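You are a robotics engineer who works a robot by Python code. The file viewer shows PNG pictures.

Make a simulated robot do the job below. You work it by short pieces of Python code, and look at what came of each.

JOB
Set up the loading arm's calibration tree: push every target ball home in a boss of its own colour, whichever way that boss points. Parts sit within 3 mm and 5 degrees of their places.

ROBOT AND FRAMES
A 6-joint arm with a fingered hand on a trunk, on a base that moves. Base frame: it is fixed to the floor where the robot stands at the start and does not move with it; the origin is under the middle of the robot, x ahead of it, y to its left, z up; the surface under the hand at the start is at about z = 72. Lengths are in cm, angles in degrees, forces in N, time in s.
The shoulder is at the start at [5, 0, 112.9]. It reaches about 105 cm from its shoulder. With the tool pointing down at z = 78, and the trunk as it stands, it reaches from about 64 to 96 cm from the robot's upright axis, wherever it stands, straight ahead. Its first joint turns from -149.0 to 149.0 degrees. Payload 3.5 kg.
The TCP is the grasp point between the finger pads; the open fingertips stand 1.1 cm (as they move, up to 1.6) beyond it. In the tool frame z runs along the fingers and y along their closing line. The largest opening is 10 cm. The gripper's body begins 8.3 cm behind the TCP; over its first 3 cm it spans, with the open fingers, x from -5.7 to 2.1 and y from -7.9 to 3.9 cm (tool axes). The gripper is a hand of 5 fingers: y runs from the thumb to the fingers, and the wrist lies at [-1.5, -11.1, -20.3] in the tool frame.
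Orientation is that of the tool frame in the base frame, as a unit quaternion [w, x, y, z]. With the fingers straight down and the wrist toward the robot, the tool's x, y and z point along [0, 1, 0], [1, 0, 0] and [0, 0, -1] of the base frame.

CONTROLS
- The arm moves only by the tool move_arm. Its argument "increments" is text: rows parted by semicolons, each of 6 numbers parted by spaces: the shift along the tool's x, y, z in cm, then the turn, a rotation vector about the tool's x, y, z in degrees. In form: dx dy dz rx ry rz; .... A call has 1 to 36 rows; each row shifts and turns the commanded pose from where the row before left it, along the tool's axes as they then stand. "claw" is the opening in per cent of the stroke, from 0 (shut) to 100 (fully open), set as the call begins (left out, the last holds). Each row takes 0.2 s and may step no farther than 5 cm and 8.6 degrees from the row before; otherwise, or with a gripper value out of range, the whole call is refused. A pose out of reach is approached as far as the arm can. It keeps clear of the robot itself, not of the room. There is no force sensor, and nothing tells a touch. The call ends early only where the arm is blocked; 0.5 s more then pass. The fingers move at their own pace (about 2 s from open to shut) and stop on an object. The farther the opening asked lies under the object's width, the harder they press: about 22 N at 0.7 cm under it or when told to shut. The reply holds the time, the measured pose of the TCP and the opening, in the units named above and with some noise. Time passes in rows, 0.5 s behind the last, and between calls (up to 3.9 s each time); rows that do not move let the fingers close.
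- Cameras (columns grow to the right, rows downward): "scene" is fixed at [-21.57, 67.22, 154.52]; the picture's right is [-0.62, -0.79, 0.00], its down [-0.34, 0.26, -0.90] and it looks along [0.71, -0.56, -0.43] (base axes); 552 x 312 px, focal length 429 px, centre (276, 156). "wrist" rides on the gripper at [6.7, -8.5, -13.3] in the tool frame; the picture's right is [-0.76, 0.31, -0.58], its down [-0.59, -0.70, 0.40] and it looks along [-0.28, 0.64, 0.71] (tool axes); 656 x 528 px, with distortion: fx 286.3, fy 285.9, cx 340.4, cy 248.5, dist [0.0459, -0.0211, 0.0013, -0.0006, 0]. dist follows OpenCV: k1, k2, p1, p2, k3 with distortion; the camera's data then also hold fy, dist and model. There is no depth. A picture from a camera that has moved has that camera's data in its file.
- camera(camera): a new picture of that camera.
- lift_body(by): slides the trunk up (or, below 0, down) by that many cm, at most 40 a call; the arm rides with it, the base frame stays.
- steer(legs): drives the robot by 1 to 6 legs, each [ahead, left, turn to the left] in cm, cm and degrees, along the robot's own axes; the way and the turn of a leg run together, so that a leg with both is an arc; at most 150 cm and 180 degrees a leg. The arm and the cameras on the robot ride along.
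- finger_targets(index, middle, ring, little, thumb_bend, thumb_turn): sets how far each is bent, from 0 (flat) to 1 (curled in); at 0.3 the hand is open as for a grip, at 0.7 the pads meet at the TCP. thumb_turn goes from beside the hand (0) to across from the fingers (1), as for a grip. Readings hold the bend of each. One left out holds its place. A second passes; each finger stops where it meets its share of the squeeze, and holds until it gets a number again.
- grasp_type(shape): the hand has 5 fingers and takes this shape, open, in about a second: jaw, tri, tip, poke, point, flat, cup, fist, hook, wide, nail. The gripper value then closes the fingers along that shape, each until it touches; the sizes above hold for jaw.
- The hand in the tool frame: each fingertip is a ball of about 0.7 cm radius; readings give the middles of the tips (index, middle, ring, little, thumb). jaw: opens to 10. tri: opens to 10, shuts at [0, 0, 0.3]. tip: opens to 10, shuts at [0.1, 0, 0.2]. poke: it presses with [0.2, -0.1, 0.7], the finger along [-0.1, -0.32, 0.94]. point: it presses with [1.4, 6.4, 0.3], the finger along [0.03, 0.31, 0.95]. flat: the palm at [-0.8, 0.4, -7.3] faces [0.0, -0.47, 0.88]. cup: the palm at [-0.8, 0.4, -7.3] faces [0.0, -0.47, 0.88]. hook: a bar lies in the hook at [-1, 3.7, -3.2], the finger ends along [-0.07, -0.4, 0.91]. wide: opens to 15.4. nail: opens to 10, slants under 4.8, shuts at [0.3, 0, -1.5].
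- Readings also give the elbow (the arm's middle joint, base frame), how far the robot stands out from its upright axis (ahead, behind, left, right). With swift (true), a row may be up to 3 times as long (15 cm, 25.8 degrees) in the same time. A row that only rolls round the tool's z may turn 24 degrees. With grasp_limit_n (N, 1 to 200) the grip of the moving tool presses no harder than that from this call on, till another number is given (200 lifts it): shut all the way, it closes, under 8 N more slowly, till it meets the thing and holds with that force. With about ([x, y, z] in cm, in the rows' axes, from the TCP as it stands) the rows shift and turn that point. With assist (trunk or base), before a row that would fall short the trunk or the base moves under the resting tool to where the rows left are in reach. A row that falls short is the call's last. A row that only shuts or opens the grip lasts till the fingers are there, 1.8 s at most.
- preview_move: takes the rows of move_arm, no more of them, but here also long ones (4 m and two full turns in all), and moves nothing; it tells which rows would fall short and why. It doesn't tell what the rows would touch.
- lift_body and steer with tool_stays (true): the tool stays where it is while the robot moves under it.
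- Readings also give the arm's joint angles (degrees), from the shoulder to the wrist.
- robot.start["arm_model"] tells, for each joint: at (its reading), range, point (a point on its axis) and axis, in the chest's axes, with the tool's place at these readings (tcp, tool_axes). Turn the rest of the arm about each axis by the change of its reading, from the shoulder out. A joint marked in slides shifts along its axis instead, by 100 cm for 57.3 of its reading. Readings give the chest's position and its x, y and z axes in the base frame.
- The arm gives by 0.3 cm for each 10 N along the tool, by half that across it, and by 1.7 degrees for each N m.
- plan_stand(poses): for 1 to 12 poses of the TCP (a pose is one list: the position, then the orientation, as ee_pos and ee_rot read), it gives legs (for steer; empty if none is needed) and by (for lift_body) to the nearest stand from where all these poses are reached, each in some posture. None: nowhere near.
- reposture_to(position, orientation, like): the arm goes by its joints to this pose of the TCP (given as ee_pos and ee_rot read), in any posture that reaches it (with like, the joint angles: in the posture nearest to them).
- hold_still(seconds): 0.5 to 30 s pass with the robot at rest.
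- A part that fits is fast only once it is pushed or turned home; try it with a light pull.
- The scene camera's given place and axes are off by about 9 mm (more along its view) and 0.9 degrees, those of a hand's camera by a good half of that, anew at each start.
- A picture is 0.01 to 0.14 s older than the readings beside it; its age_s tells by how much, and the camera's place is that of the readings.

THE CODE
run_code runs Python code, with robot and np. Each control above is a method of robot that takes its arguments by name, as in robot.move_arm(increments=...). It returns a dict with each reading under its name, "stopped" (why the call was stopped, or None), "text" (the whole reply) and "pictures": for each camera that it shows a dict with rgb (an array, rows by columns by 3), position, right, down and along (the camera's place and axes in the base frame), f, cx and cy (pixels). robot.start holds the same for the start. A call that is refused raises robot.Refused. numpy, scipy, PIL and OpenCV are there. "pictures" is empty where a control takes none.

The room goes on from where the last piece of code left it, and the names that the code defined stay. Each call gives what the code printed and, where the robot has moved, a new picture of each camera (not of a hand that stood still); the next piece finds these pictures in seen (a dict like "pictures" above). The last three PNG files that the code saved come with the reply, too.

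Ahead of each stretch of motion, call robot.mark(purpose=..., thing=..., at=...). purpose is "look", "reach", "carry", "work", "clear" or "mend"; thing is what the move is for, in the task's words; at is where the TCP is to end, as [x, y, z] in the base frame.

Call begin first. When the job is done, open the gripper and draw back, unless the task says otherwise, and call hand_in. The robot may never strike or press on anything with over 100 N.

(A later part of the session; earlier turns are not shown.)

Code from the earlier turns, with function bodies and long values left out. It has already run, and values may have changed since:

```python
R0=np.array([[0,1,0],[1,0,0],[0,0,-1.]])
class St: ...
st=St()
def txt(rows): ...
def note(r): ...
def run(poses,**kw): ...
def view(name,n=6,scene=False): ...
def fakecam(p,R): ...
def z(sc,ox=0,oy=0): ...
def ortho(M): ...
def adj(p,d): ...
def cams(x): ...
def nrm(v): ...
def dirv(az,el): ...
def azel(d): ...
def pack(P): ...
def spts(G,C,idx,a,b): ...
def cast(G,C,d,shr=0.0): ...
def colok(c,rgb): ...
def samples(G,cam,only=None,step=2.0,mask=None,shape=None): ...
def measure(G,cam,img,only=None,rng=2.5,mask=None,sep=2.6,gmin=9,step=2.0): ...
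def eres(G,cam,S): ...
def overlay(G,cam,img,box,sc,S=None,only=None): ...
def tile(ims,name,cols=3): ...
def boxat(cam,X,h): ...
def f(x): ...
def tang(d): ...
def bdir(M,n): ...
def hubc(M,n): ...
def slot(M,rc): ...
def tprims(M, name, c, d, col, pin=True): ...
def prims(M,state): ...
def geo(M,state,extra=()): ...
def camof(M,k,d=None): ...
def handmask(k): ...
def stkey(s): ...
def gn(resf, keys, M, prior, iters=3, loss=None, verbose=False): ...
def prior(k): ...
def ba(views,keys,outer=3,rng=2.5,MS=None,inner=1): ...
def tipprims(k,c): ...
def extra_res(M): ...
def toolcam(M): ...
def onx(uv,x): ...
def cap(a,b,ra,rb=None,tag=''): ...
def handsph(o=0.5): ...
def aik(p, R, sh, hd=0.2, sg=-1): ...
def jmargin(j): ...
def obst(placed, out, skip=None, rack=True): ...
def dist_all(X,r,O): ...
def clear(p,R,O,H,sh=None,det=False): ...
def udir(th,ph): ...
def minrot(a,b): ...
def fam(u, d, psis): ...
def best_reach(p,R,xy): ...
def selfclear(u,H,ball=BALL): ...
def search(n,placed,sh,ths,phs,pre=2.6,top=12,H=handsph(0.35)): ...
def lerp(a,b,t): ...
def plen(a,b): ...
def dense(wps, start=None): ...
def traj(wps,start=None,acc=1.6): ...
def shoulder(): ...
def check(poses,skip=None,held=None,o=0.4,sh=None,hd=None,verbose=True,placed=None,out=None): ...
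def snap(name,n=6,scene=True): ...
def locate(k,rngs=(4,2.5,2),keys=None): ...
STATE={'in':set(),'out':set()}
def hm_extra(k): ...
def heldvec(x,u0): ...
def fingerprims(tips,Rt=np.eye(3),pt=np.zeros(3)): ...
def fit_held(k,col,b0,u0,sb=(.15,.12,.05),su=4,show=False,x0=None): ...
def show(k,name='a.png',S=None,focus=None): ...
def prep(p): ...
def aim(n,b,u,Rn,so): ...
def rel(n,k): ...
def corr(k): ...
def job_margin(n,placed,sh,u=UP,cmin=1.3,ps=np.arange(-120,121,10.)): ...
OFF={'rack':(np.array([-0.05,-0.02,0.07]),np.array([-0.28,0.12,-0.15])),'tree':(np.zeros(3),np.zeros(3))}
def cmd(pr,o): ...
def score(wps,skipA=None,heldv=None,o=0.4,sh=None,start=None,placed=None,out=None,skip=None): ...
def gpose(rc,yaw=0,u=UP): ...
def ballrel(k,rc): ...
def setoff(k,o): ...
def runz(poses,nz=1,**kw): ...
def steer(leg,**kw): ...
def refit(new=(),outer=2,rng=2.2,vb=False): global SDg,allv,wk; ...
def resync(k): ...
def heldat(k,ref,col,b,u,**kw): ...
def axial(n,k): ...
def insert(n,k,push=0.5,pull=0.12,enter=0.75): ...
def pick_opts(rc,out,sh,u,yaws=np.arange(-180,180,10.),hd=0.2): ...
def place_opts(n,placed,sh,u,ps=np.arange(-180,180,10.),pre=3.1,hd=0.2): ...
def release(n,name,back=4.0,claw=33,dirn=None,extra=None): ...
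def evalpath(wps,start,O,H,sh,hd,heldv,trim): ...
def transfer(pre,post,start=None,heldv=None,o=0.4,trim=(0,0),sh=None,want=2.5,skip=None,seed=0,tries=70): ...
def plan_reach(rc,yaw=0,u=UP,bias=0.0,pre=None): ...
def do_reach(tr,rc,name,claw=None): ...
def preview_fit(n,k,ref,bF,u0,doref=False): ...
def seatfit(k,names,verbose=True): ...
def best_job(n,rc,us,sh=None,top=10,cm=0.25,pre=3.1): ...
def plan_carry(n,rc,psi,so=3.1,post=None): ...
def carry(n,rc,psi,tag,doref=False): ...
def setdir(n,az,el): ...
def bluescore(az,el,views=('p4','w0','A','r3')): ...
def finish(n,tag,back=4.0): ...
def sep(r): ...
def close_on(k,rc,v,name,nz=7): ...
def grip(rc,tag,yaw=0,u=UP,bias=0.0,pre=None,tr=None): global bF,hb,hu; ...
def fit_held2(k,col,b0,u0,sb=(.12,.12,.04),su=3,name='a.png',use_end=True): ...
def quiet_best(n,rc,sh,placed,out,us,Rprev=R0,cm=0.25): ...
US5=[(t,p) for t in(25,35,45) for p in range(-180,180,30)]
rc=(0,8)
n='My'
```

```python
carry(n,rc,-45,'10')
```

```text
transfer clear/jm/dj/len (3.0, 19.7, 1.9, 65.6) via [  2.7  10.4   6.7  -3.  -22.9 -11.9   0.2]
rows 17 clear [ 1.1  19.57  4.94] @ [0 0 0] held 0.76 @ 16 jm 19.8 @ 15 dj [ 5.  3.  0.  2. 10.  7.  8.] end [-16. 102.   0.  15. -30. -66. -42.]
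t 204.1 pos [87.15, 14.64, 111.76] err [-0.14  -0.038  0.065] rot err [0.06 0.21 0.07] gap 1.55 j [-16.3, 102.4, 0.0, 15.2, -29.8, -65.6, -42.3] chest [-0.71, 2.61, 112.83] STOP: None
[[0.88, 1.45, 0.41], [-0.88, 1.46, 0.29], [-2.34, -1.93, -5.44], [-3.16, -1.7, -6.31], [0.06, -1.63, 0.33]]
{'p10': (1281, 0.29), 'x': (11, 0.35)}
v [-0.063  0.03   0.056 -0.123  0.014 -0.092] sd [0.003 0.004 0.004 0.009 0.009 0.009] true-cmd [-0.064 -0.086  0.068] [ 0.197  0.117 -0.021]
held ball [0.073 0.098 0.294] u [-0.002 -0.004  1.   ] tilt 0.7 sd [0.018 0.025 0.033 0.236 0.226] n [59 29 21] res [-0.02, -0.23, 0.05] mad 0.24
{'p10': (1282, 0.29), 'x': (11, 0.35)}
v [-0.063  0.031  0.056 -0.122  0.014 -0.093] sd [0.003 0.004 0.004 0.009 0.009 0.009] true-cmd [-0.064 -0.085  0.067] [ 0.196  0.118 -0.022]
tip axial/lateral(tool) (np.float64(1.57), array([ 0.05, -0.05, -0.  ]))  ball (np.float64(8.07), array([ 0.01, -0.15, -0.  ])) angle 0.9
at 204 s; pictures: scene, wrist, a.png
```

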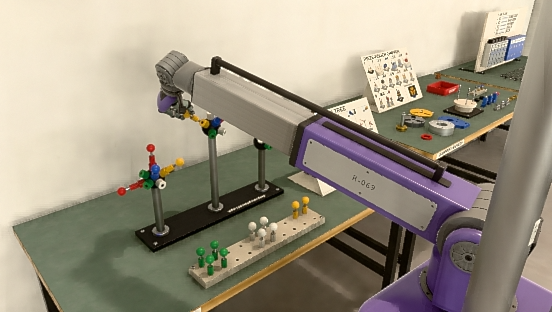

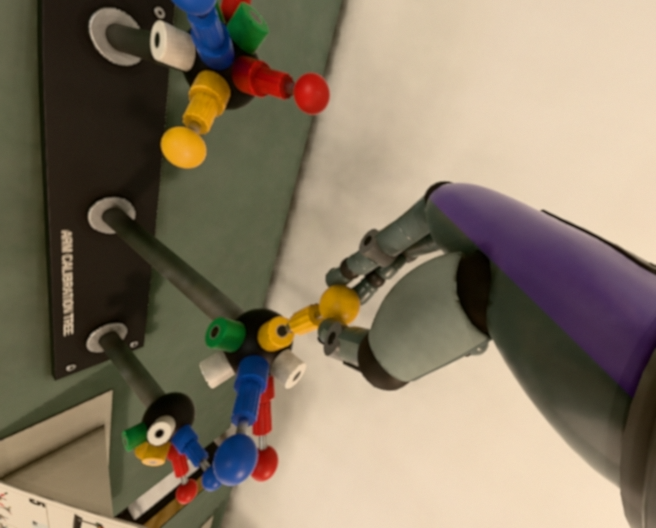

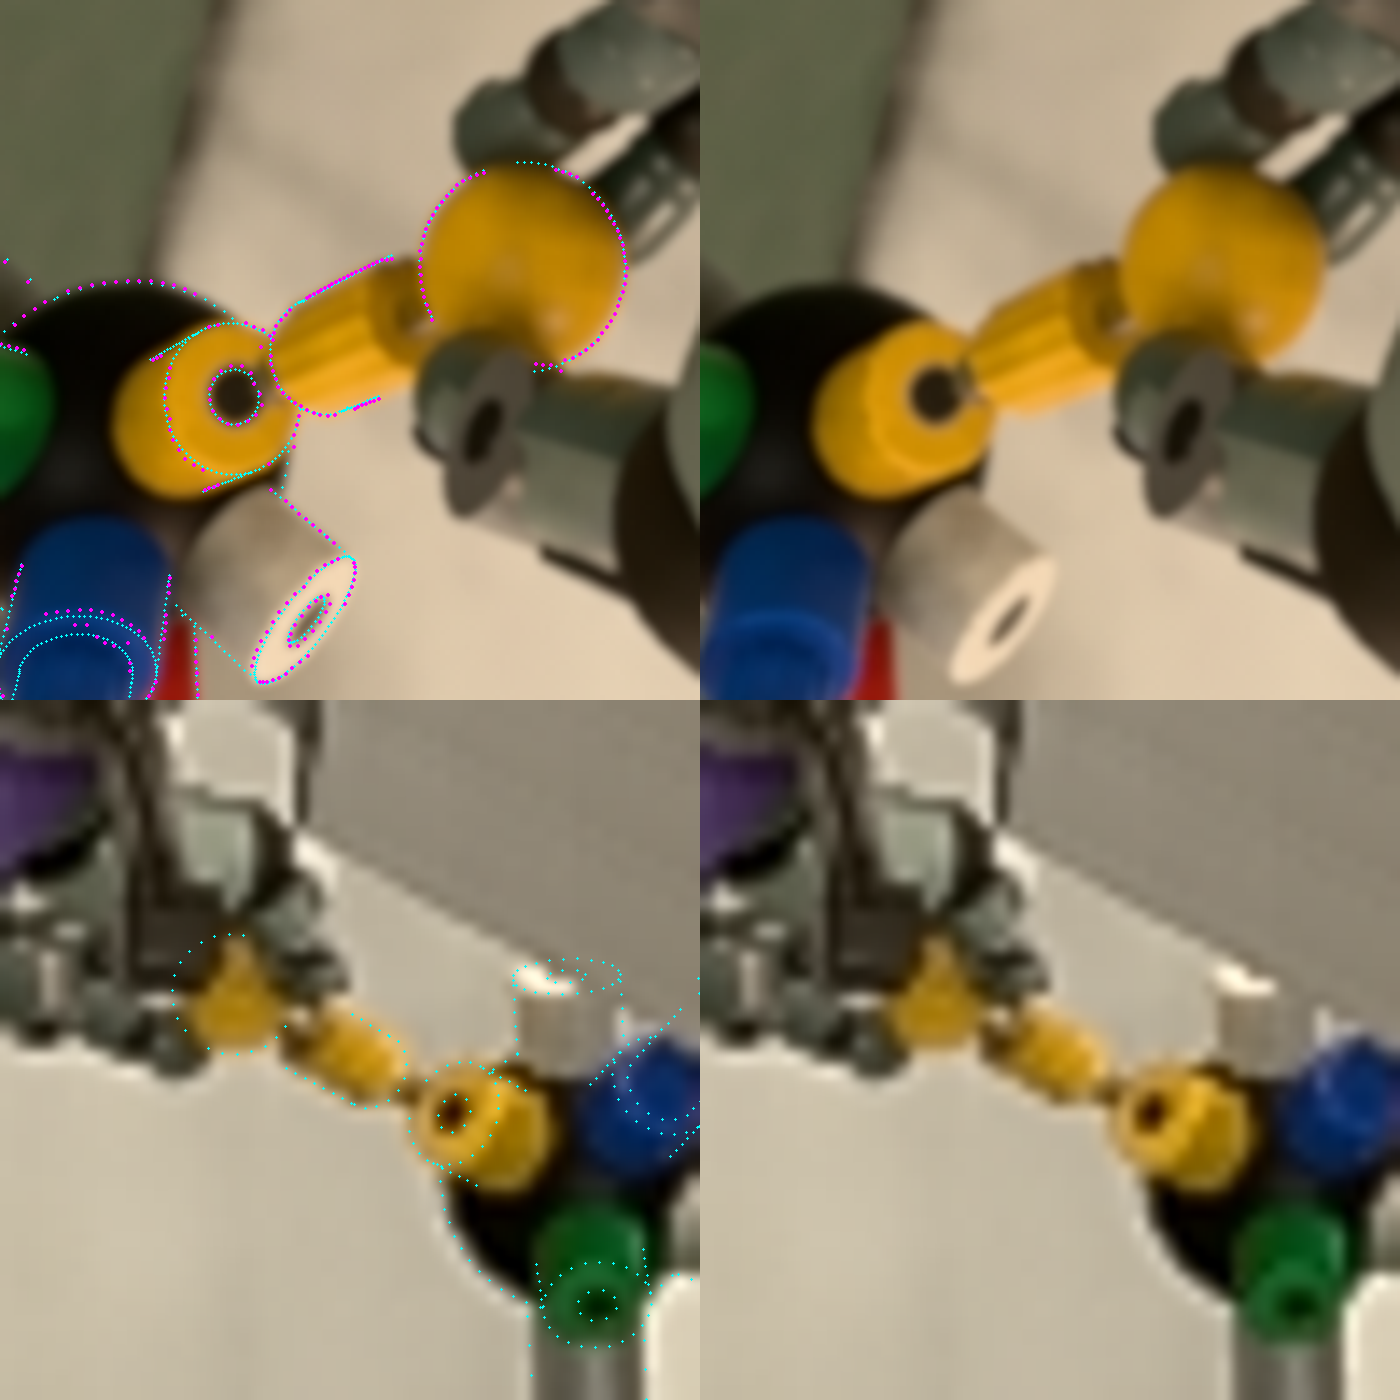

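```python
finish(n,'10')
```

```text
t 205.7 pos [87.94, 12.98, 110.41] err [-0.083 -0.017  0.086] rot err [0.02 0.18 0.03] gap 1.58 j [-15.2, 101.2, 0.0, 15.3, -30.4, -64.5, -42.6] chest [-0.7, 2.61, 112.83] STOP: None
{'ip10': (1158, 0.31), 'x': (11, 0.35)}
v [-0.034  0.032  0.037 -0.003 -0.084 -0.006] sd [0.003 0.004 0.003 0.009 0.009 0.01 ] true-cmd [-0.029 -0.04   0.077] [ 0.069  0.035 -0.063]
held ball [0.073 0.08  0.28 ] u [-0.004  0.009  1.   ] tilt 0.7 sd [0.027 0.035 0.052 0.265 0.222] n [63 27 21] res [-0.0, -0.19, 0.03] mad 0.25
tip axial/lateral(tool) (np.float64(-0.67), array([-0.04,  0.1 ,  0.  ]))  ball (np.float64(5.83), array([-0.01,  0.03,  0.  ])) angle 0.7
give 0.01 standoff 0.80 lat 0.03
t 207.8 pos [88.15, 12.38, 110.03] err [-0.039 -0.139  0.066] rot err [0.   0.22 0.2 ] gap 1.57 j [-14.7, 100.9, 0.0, 15.2, -30.2, -64.0, -42.8] chest [-0.69, 2.6, 112.83] STOP: None
{'hp10': (1131, 0.3), 'x': (11, 0.35)}
v [ 0.047  0.027  0.06  -0.01  -0.092 -0.126] sd [0.003 0.004 0.003 0.009 0.009 0.01 ] true-cmd [-0.03  -0.154 -0.012] [ 0.125  0.008 -0.083]
held ball [0.101 0.119 0.282] u [-0.013  0.007  1.   ] tilt 0.9 sd [0.026 0.034 0.051 0.29  0.224] n [59 21 20] res [-0.08, -0.21, 0.36] mad 0.32
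SEAT standoff 0.04 lat 0.06 tips [[1.08, 1.46, 0.38], [-0.95, 1.36, 0.29], [-2.34, -1.93, -5.44], [-3.16, -1.7, -6.31], [0.02, -1.67, 0.23]]
OK
rows 3 clear [ 6.17 44.68 33.87] @ [0 0 0] held 9.0 @ 0 jm 18.6 @ 2 dj [1. 1. 0. 0. 0. 1. 1.] end [-17. 103.   0.  15. -31. -67. -42.]
t 210.0 pos [87.03, 15.53, 112.48] err [-0.077 -0.065  0.199] rot err [0.   0.22 0.2 ] gap 3.39 j [-17.3, 102.7, 0.0, 15.4, -31.3, -66.9, -41.4] chest [-0.71, 2.61, 112.83] STOP: None
[[0.99, 2.42, 0.4], [-0.9, 2.34, 0.27], [-2.23, -1.63, -4.12], [-3.29, -1.63, -4.81], [0.03, -2.53, 0.28]]
{'r10': (1307, 0.31), 'x': (11, 0.35)}
v [ 0.047  0.048  0.054 -0.015 -0.074 -0.183] sd [0.003 0.004 0.004 0.009 0.01  0.009] true-cmd [-0.053 -0.064  0.116] [ 0.125  0.06  -0.053]
seat My axial 0.05 lateral 0.04 sd 0.08 n 84
seat My axial 0.09 lateral 0.01 sd 0.17 n 21
at 210 s; pictures: scene, wrist, a.png
```

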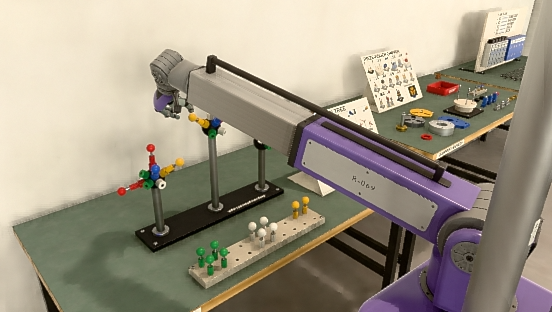

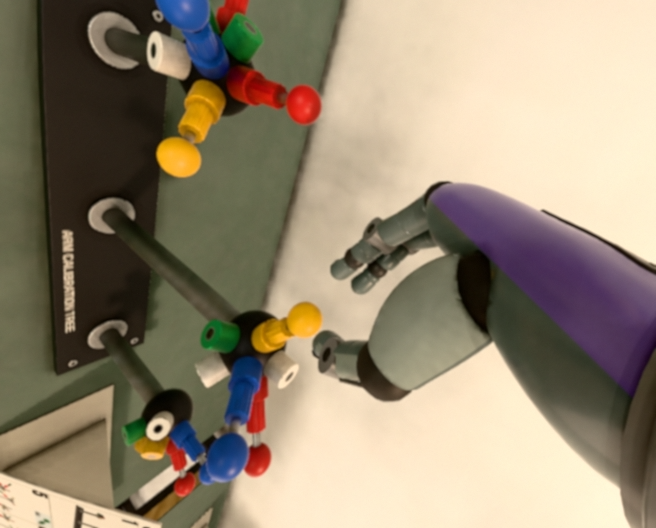

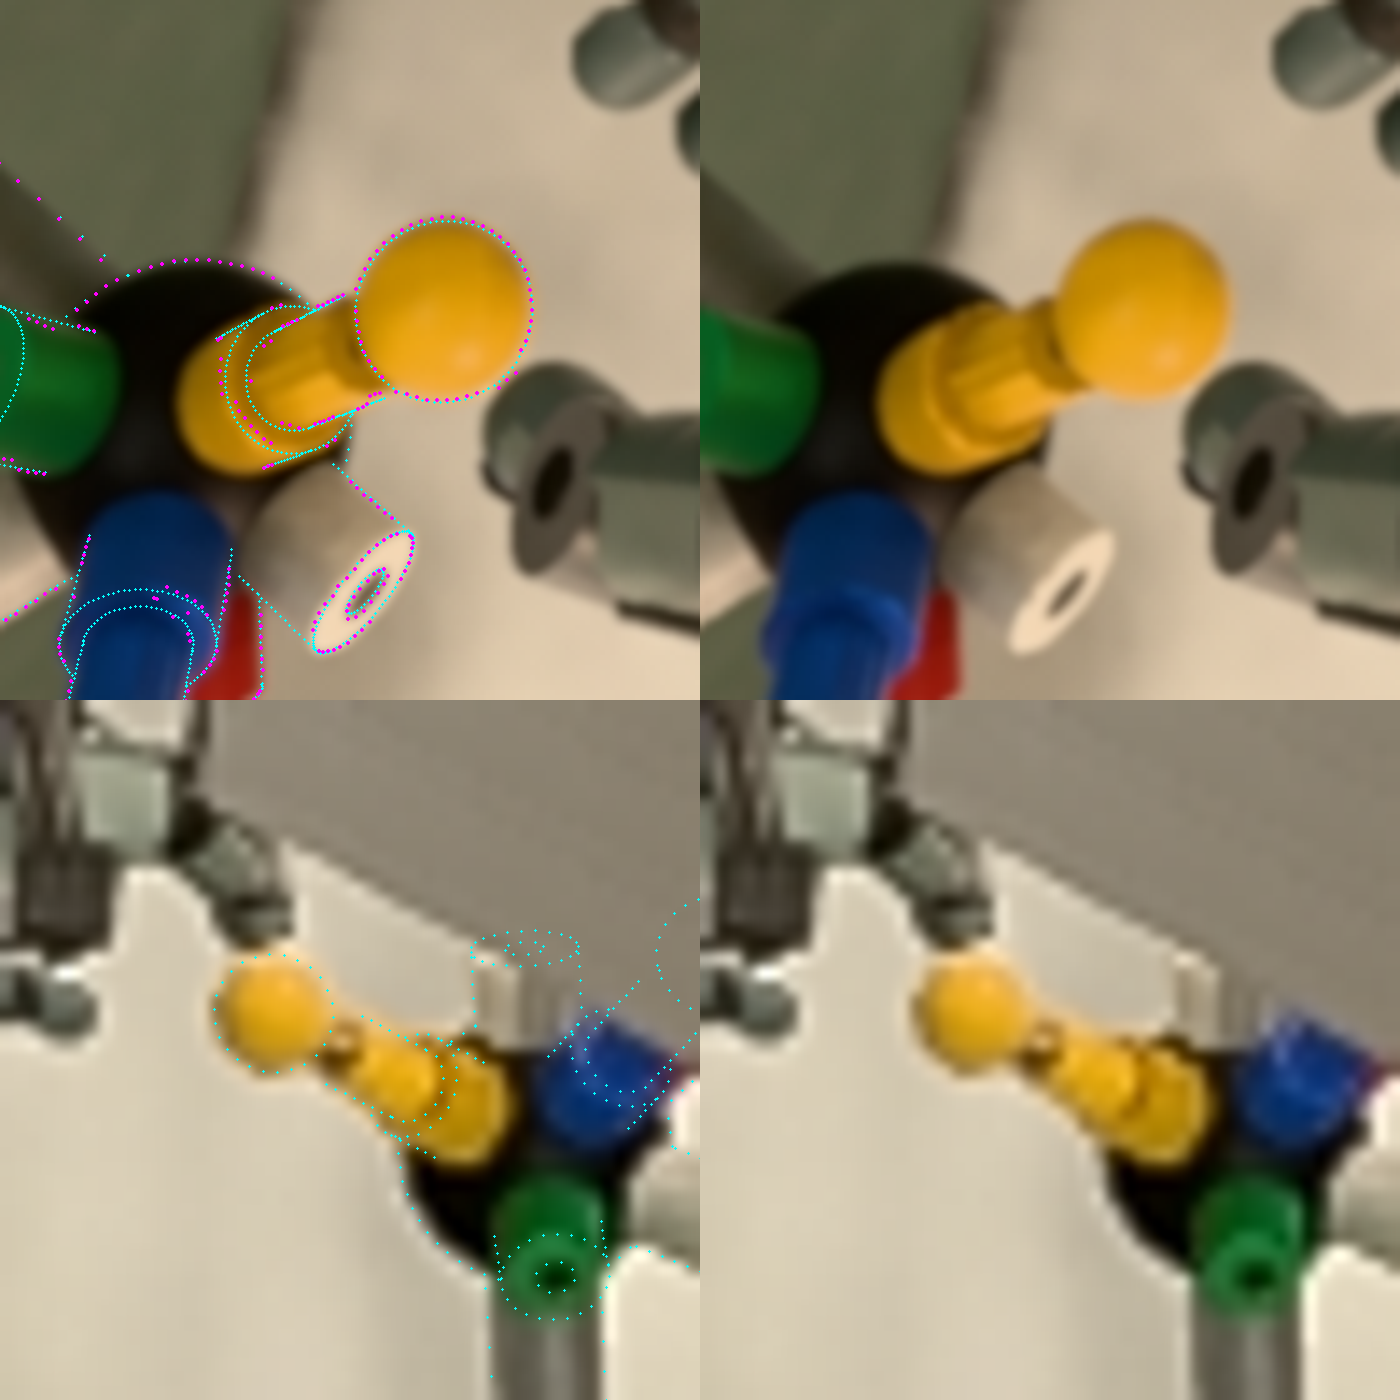

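```python
US=[(0,0)]+[(12,p) for p in range(-180,180,45)]
res=best_job('Ry0',(1,8),US,top=12)
print(res[res[:,1]==0][:8].round(1))
```

```text
cost th ph yaw c1 m1 psi c2 m2 ang
[[  2.2   0.    0.   30.    2.   40.  -20.    3.8  34.   49.6]
 [  2.3   0.    0.   30.    2.   40.  -30.    3.8  29.2  47.8]
 [  2.3   0.    0.   20.    2.2  36.9 -10.    3.8  32.   49.6]
 [  2.3   0.    0.   40.    1.5  40.4 -30.    3.8  29.2  49.6]
 [  2.3   0.    0.   20.    2.2  36.9 -20.    3.8  34.   47.8]
 [  2.3   0.    0.   30.    2.   40.  -10.    3.8  32.   53.2]
 [  2.3   0.    0.   40.    1.5  40.4 -40.    3.8  24.1  47.8]
 [  2.3   0.    0.   40.    1.5  40.4 -20.    3.8  34.   53.2]
 [  2.3   0.    0.   20.    2.2  36.9   0.    3.8  24.9  53.2]
 [  2.3   0.    0.   10.    2.1  32.6 -10.    3.8  32.   47.8]
 [  2.3   0.    0.   30.    2.   40.  -40.    3.8  24.1  48. ]
 [  2.3   0.    0.   10.    2.1  32.6   0.    3.8  24.9  49.6]]
[[  2.2   0.    0.   30.    2.   40.  -20.    3.8  34.   49.6]
 [  2.3   0.    0.   30.    2.   40.  -30.    3.8  29.2  47.8]
 [  2.3   0.    0.   20.    2.2  36.9 -10.    3.8  32.   49.6]
 [  2.3   0.    0.   40.    1.5  40.4 -30.    3.8  29.2  49.6]
 [  2.3   0.    0.   20.    2.2  36.9 -20.    3.8  34.   47.8]
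 [  2.3   0.    0.   30.    2.   40.  -10.    3.8  32.   53.2]
 [  2.3   0.    0.   40.    1.5  40.4 -40.    3.8  24.1  47.8]
 [  2.3   0.    0.   40.    1.5  40.4 -20.    3.8  34.   53.2]]
at 210 s; pictures: none, as the robot has not moved
```

```python
rc=(1,8); n='Ry0'
grip(rc,'11',30)
```

```text
transfer clear/jm/dj/len (3.2, 18.5, 1.5, 62.4) via [ -1.7  10.7   2.8   0.  -14.5  -4.5   0.3]
rows 16 clear [ 2.08 17.54  3.96] @ [15 15 15] held 9.0 @ 0 jm 21.6 @ 0 dj [5. 3. 0. 2. 8. 4. 5.] end [ 22.  78.   0.   8.  35. -61. -69.]
t 214.1 pos [69.55, -13.01, 79.56] err [0.12  0.006 0.029] rot err [ 0.03 -0.06  0.06] gap 3.39 j [22.2, 78.2, 0.0, 8.5, 34.8, -60.7, -69.1] chest [-0.77, 2.54, 112.75] STOP: None
{'g11': (599, 0.2), 'x': (11, 0.35)}
v [ 0.015 -0.09  -0.052  0.047  0.01  -0.035] sd [0.004 0.003 0.005 0.018 0.017 0.013] true-cmd [ 0.037 -0.033  0.081] [-0.081  0.036 -0.025]
ball in tool [-0.002 -0.172  0.364] tips [[0.99, 2.42, 0.4], [-0.9, 2.34, 0.27], [0.03, -2.53, 0.28]]
corr [-0.147 -0.126 -0.093]
t 216.0 pos [69.43, -13.14, 79.42] err [ 0.147  0.002 -0.018] rot err [ 0.03 -0.06  0.06] gap 1.51 j [22.3, 78.1, 0.0, 8.5, 34.9, -60.8, -69.3] chest [-0.77, 2.53, 112.75] STOP: None
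{'c11': (557, 0.19), 'x': (11, 0.35)}
v [ 0.007 -0.106 -0.118  0.06   0.023 -0.038] sd [0.004 0.004 0.006 0.019 0.018 0.014] true-cmd [ 0.055 -0.052  0.1  ] [-0.078  0.055 -0.023]
ball in tool [0.046 0.016 0.289] tips [[0.85, 1.43, 0.36], [-0.88, 1.39, 0.38], [-0.04, -1.78, 0.27]]
held ball [0.051 0.024 0.286] u [-0.024  0.032  0.999] tilt 2.0 sd [0.015 0.022 0.028 0.271 0.246] n [56 30 21] res [-0.08, -0.07, -0.03] mad 0.23
at 216 s; pictures: scene, wrist, a.png
```

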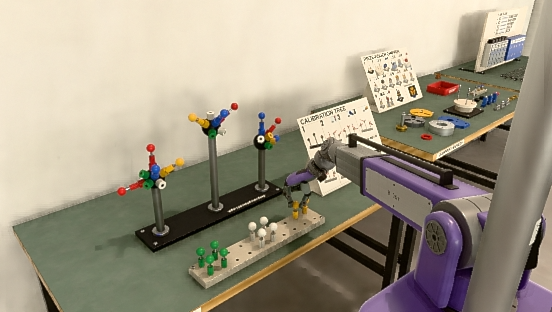

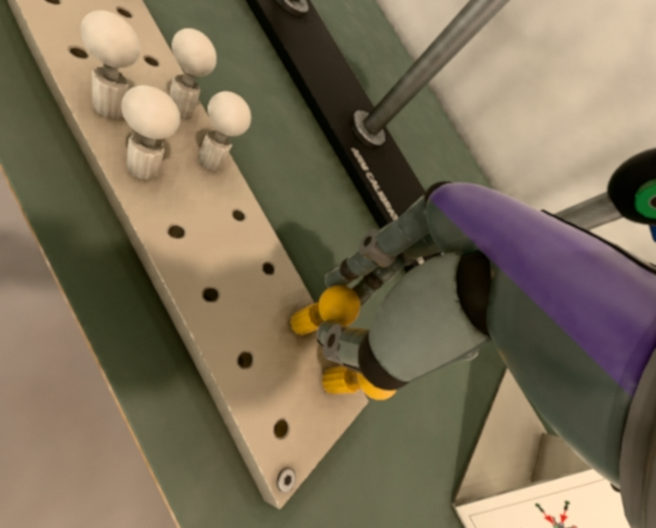

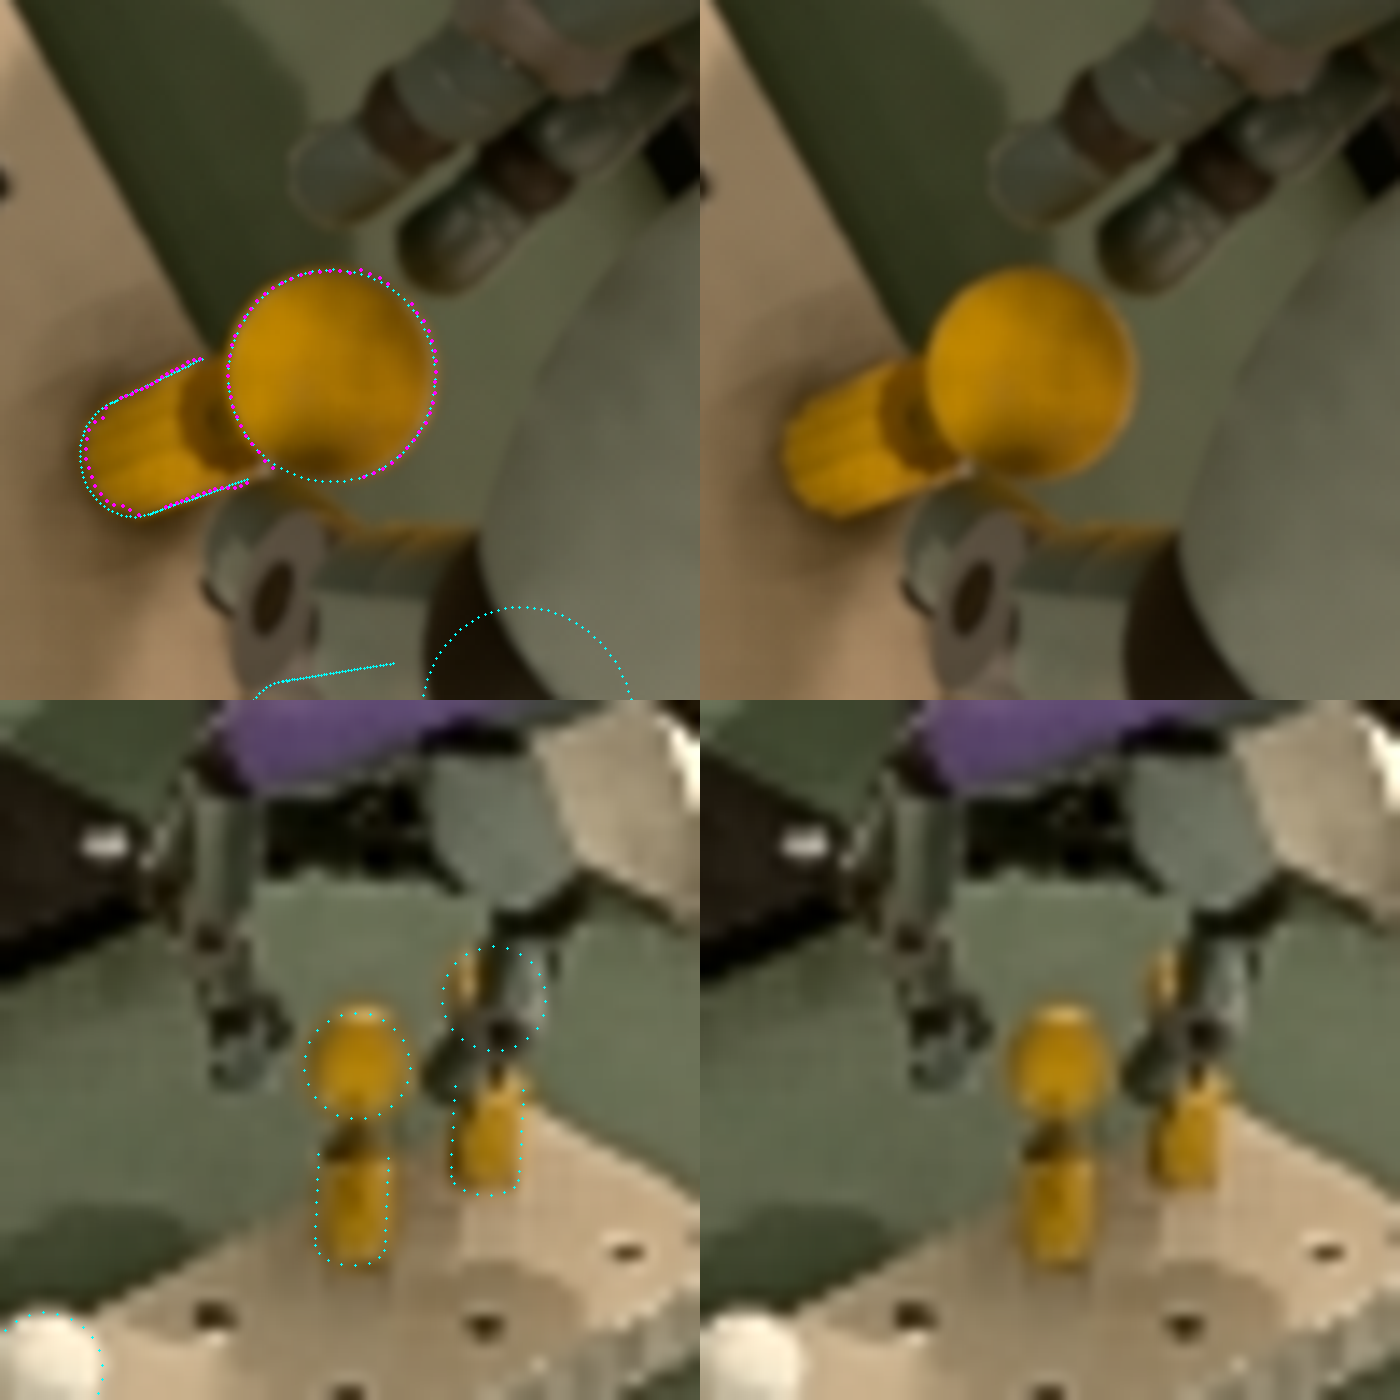

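```python
carry(n,rc,-20,'11')
```

```text
transfer clear/jm/dj/len (5.4, 38.5, 1.9, 40.4) via None
rows 13 clear [ 2.14 11.36  4.82] @ [ 0 12  0] held 0.67 @ 12 jm 37.5 @ 12 dj [2. 3. 0. 1. 8. 2. 4.] end [ 29.  86.   0.  12.  84. -53. -86.]
t 219.2 pos [83.62, -20.38, 101.82] err [-0.025  0.008  0.042] rot err [ 0.04 -0.05 -0.15] gap 1.46 j [29.5, 85.9, 0.0, 11.9, 84.1, -52.9, -86.2] chest [-0.76, 2.51, 112.75] STOP: None
[[0.83, 1.44, 0.41], [-0.97, 1.3, 0.35], [-2.24, -2.03, -5.48], [-3.25, -1.73, -6.35], [0.0, -1.69, 0.29]]
{'p11': (847, 0.27), 'x': (11, 0.35)}
v [-0.098  0.046  0.03   0.042 -0.003  0.059] sd [0.007 0.006 0.007 0.018 0.02  0.013] true-cmd [ 0.063 -0.062  0.047] [-0.126  0.035  0.028]
held ball [0.08  0.086 0.266] u [-0.016  0.009  1.   ] tilt 1.4 sd [0.019 0.026 0.033 0.288 0.251] n [60 26 21] res [-0.11, -0.04, 0.88] mad 0.27
{'p11': (845, 0.27), 'x': (11, 0.35)}
v [-0.098  0.045  0.031  0.039 -0.003  0.06 ] sd [0.007 0.006 0.007 0.018 0.02  0.014] true-cmd [ 0.063 -0.062  0.046] [-0.124  0.033  0.027]
tip axial/lateral(tool) (np.float64(1.53), array([ 0.03, -0.07,  0.  ]))  ball (np.float64(8.03), array([-0.02,  0.08, -0.  ])) angle 1.4
at 219 s; pictures: scene, wrist, a.png
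```

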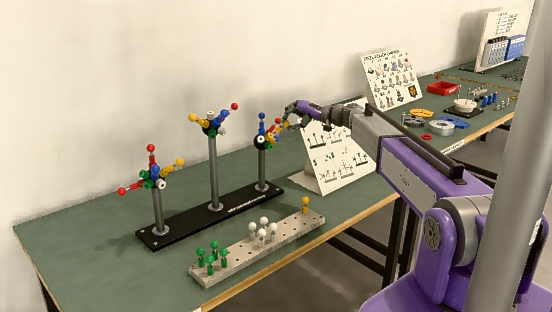

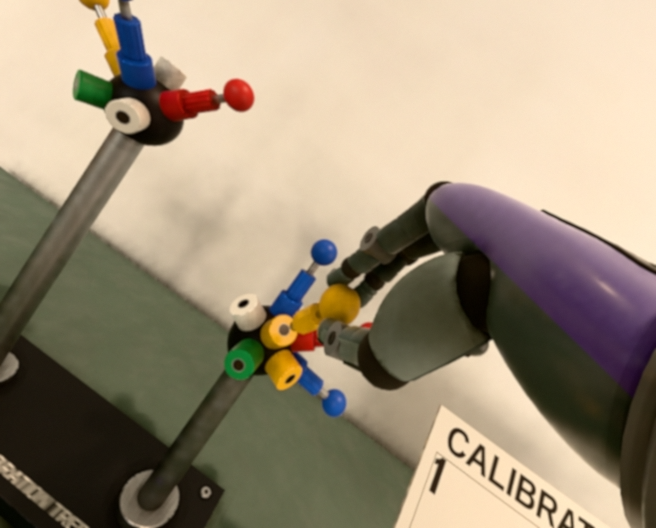

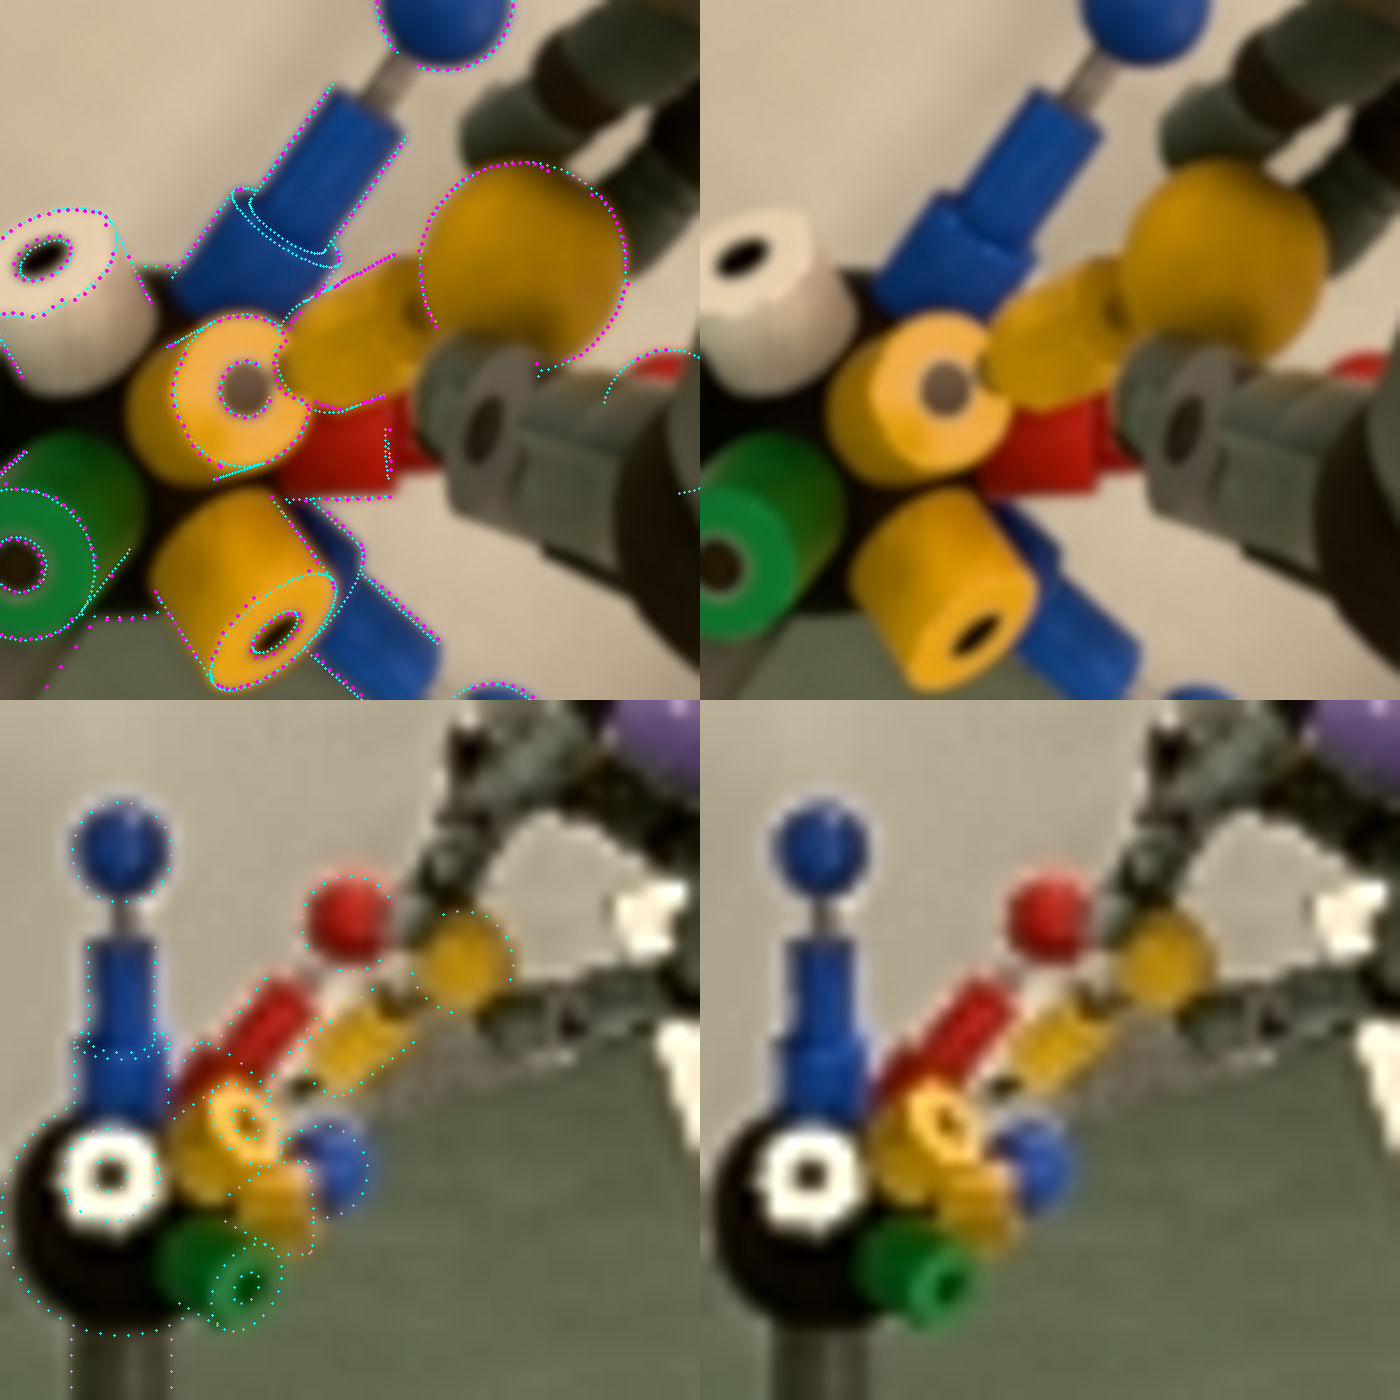

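```python
finish(n,'11')
```

```text
t 220.4 pos [85.17, -19.74, 100.19] err [ 0.084 -0.045 -0.01 ] rot err [ 0.07 -0.04  0.11] gap 1.45 j [28.4, 84.2, 0.0, 12.3, 87.2, -51.2, -89.3] chest [-0.76, 2.51, 112.75] STOP: None
{'ip11': (786, 0.3), 'x': (11, 0.35)}
v [ 0.043  0.01  -0.061 -0.03   0.063  0.04 ] sd [0.006 0.006 0.007 0.024 0.023 0.015] true-cmd [ 0.034 -0.022  0.041] [ 0.104  0.09  -0.082]
held ball [0.094 0.032 0.188] u [-0.034  0.04   0.999] tilt 2.0 sd [0.031 0.044 0.058 0.309 0.274] n [62 25 18] res [-0.05, -0.13, 0.06] mad 0.25
tip axial/lateral(tool) (np.float64(-0.63), array([-0.05,  0.13, -0.  ]))  ball (np.float64(5.87), array([ 0.06, -0.07,  0.  ])) angle 2.0
give -0.09 standoff 0.85 lat 0.09
t 222.8 pos [85.48, -19.56, 99.73] err [-0.053 -0.071 -0.021] rot err [ 0.07 -0.04  0.11] gap 1.46 j [28.0, 83.8, 0.0, 12.5, 87.5, -50.8, -89.8] chest [-0.72, 2.52, 112.75] STOP: None
{'hp11': (761, 0.29), 'x': (11, 0.35)}
v [ 0.045  0.085  0.126 -0.021  0.05   0.04 ] sd [0.006 0.006 0.007 0.024 0.022 0.015] true-cmd [ 0.067  0.029 -0.042] [ 0.093  0.095 -0.092]
held ball [0.055 0.036 0.192] u [-0.011  0.012  1.   ] tilt 0.3 sd [0.031 0.044 0.059 0.425 0.333] n [61 24  0] res [-0.01, -0.04, None] mad 0.25
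SEAT standoff 0.08 lat 0.11 tips [[0.83, 1.44, 0.41], [-0.93, 1.37, 0.32], [-2.24, -2.03, -5.48], [-3.25, -1.73, -6.35], [-0.11, -1.64, 0.31]]
OK
rows 3 clear [ 4.91 10.32 23.17] @ [0 0 0] held 9.0 @ 0 jm 35.8 @ 0 dj [1. 1. 0. 0. 1. 1. 1.] end [ 30.  86.   0.  11.  86. -53. -87.]
t 225.9 pos [83.05, -20.76, 102.51] err [0.166 0.007 0.049] rot err [ 0.07 -0.04  0.11] gap 3.19 j [30.0, 86.0, 0.0, 11.4, 85.8, -52.9, -87.3] chest [-0.77, 2.51, 112.75] STOP: None
[[0.86, 2.27, 0.42], [-0.91, 2.37, 0.39], [-2.41, -1.58, -4.02], [-3.3, -1.65, -4.87], [0.02, -2.49, 0.31]]
{'r11': (874, 0.29), 'x': (11, 0.35)}
v [ 0.03  -0.055 -0.084 -0.007  0.017  0.029] sd [0.007 0.006 0.007 0.017 0.02  0.013] true-cmd [ 0.064 -0.005  0.067] [ 0.059  0.097 -0.107]
seat Ry0 axial -0.02 lateral 0.02 sd 0.08 n 78
seat Ry0 axial 0.04 lateral 0.00 sd 0.18 n 17
at 226 s; pictures: scene, wrist, a.png
```

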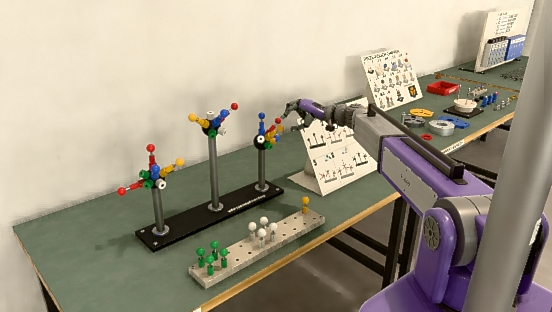

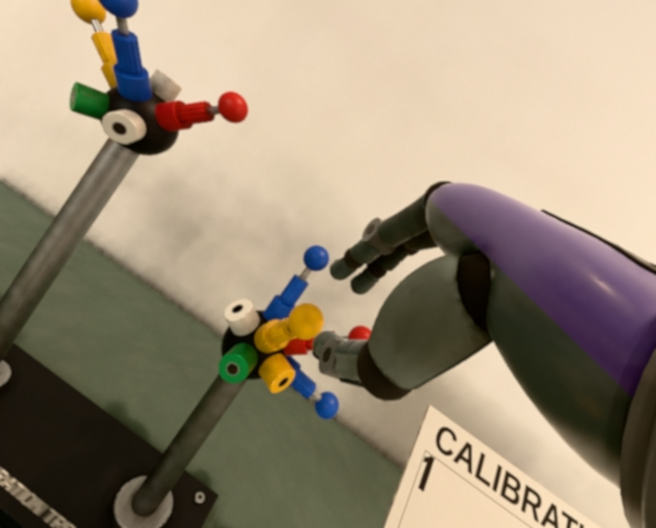

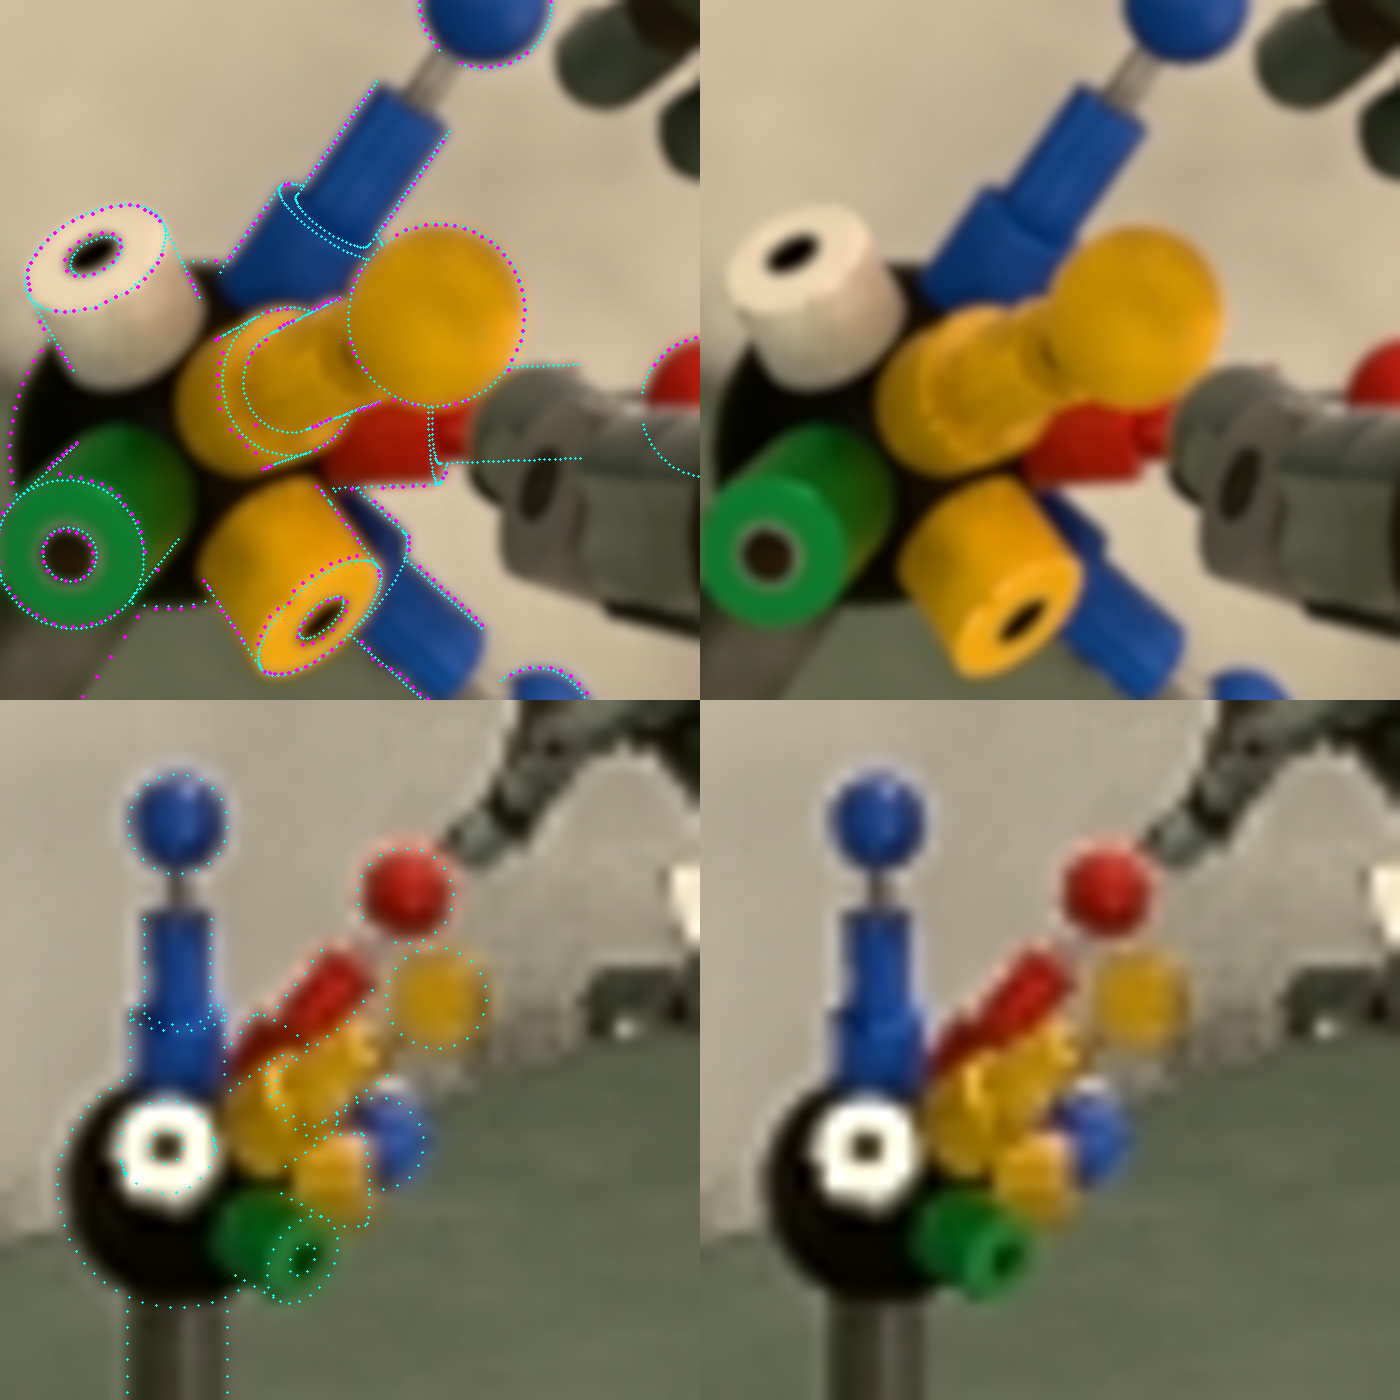

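```python
US=[(0,0)]+[(t,p) for t in (22,32,39,45,52) for p in range(-180,180,15)]
res=best_job('Ry1',(1,9),US,top=25)
for t in (22,32,39,45,52):
    q=res[res[:,1]==t]
    if len(q): print(t);print(q[np.argsort(-np.minimum(q[:,7],3)+q[:,0]*0.05)][:5].round(1))
```

```text
cost th ph yaw c1 m1 psi c2 m2 ang
[[  5.   39.    0.   50.    3.5  22.1 -50.    2.5  19.9  91.5]
 [  5.   39.    0.   40.    3.5  18.4 -50.    2.5  19.9  90.2]
 [  5.   39.    0.   60.    3.5  27.2 -50.    2.5  19.9  93.6]
 [  5.1  39.    0.   50.    3.5  22.1 -60.    2.5  14.   90.2]
 [  5.1  39.    0.   60.    3.5  27.2 -60.    2.5  14.   91.5]
 [  5.1  39.    0.   40.    3.5  18.4 -60.    2.5  14.   89.8]
 [  5.1  39.    0.   30.    3.5  13.8 -50.    2.5  19.9  89.8]
 [  5.1  39.   15.   60.    3.2  26.3 -50.    2.5  16.3  91.9]
 [  5.1  39.   15.   50.    3.2  23.4 -50.    2.5  16.3  90.4]
 [  5.1  45.  -15.   30.    3.5  10.6 -50.    2.5  17.   90.2]
 [  5.1  39.    0.   70.    3.5  32.4 -50.    2.5  19.9  96.5]
 [  5.1  45.    0.   50.    3.4  17.7 -40.    2.5  29.7  94.1]
 [  5.1  45.  -15.   40.    3.5  15.2 -50.    2.5  17.   91.5]
 [  5.1  45.    0.   40.    3.4  14.5 -40.    2.5  29.7  91.8]
 [  5.1  39.  -15.   40.    3.6  18.6 -50.    2.4  21.4  91. ]
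 [  5.1  39.  -15.   30.    3.6  14.5 -50.    2.4  21.4  90. ]
 [  5.1  39.   15.   70.    3.2  30.5 -50.    2.5  16.3  94.2]
 [  5.2  39.    0.   70.    3.5  32.4 -60.    2.5  14.   93.6]
 [  5.2  39.   15.   40.    3.2  22.  -50.    2.5  16.3  89.8]
 [  5.2  45.    0.   60.    3.4  22.8 -40.    2.5  29.7  97.1]
 [  5.2  45.  -15.   50.    3.5  21.  -50.    2.5  17.   93.6]
 [  5.2  39.  -15.   50.    3.6  24.5 -50.    2.4  21.4  92.9]
 [  5.2  45.  -15.   40.    3.5  15.2 -60.    2.8  12.6  90.2]
 [  5.2  39.   15.   60.    3.2  26.3 -60.    2.6  11.7  90.4]
 [  5.2  45.    0.   50.    3.4  17.7 -50.    2.8  25.7  91.8]]
22
[[  8.   22.  165.  -60.    3.5  25.6 150.    2.    5.9 112.2]
 [  8.   22.  165.  -70.    3.5  25.4 150.    2.    5.9 107.1]
 [  8.1  22.  165.  -50.    3.5  27.2 150.    2.    5.9 117.7]
 [  8.1  22.  165.  -80.    3.5  26.7 150.    2.    5.9 102.6]
 [  8.2  22.  165.  -90.    3.5  29.3 150.    2.    5.9  98.6]]
32
[[   6.3   32.  -180.   -70.     3.6   15.6  160.     3.    10.4  110.3]
 [   6.4   32.   165.   -70.     3.3   20.5  170.     3.1   10.7  112. ]
 [   6.4   32.  -180.   -60.     3.6   14.8  160.     3.    10.4  115.6]
 [   6.4   32.  -180.   -80.     3.6   16.8  160.     3.    10.4  105.5]
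 [   6.4   32.   165.   -80.     3.3   20.1  170.     3.1   10.7  106.9]]
39
[[   6.4   39.  -180.   -70.     3.5    9.4  170.     3.4   13.6  111.8]
 [   6.5   39.  -165.   -70.     3.6    9.1  150.     3.1   14.   108.1]
 [   6.5   39.  -165.   -80.     3.6   12.2  150.     3.1   14.   103.4]
 [   6.5   39.  -165.   -90.     3.6   17.   150.     3.1   14.    99.3]
 [   6.6   39.   165.   -80.     3.2   16.3 -180.     3.    16.2  107.7]]
45
[[  5.3  45.    0.   50.    3.4  17.7 -60.    3.1  20.2  90.4]
 [  5.3  45.    0.   60.    3.4  22.8 -60.    3.1  20.2  91.8]
 [  5.3  45.    0.   40.    3.4  14.5 -60.    3.1  20.2  89.8]
 [  5.4  45.    0.   50.    3.4  17.7 -70.    3.1  13.3  89.8]
 [  5.4  45.    0.   70.    3.4  24.5 -60.    3.1  20.2  94.1]]
52
[[  5.5  52.    0.   50.    3.4  13.6 -60.    3.   18.5  90.6]
 [  5.6  52.    0.   40.    3.4   8.2 -60.    3.   18.5  89.8]
 [  5.6  52.    0.   60.    3.4  18.5 -60.    3.   18.5  92.2]
 [  5.6  52.    0.   50.    3.4  13.6 -70.    3.2  14.6  89.8]
 [  5.6  52.    0.   70.    3.4  14.  -60.    3.   18.5  94.7]]
at 226 s; pictures: none, as the robot has not moved
```

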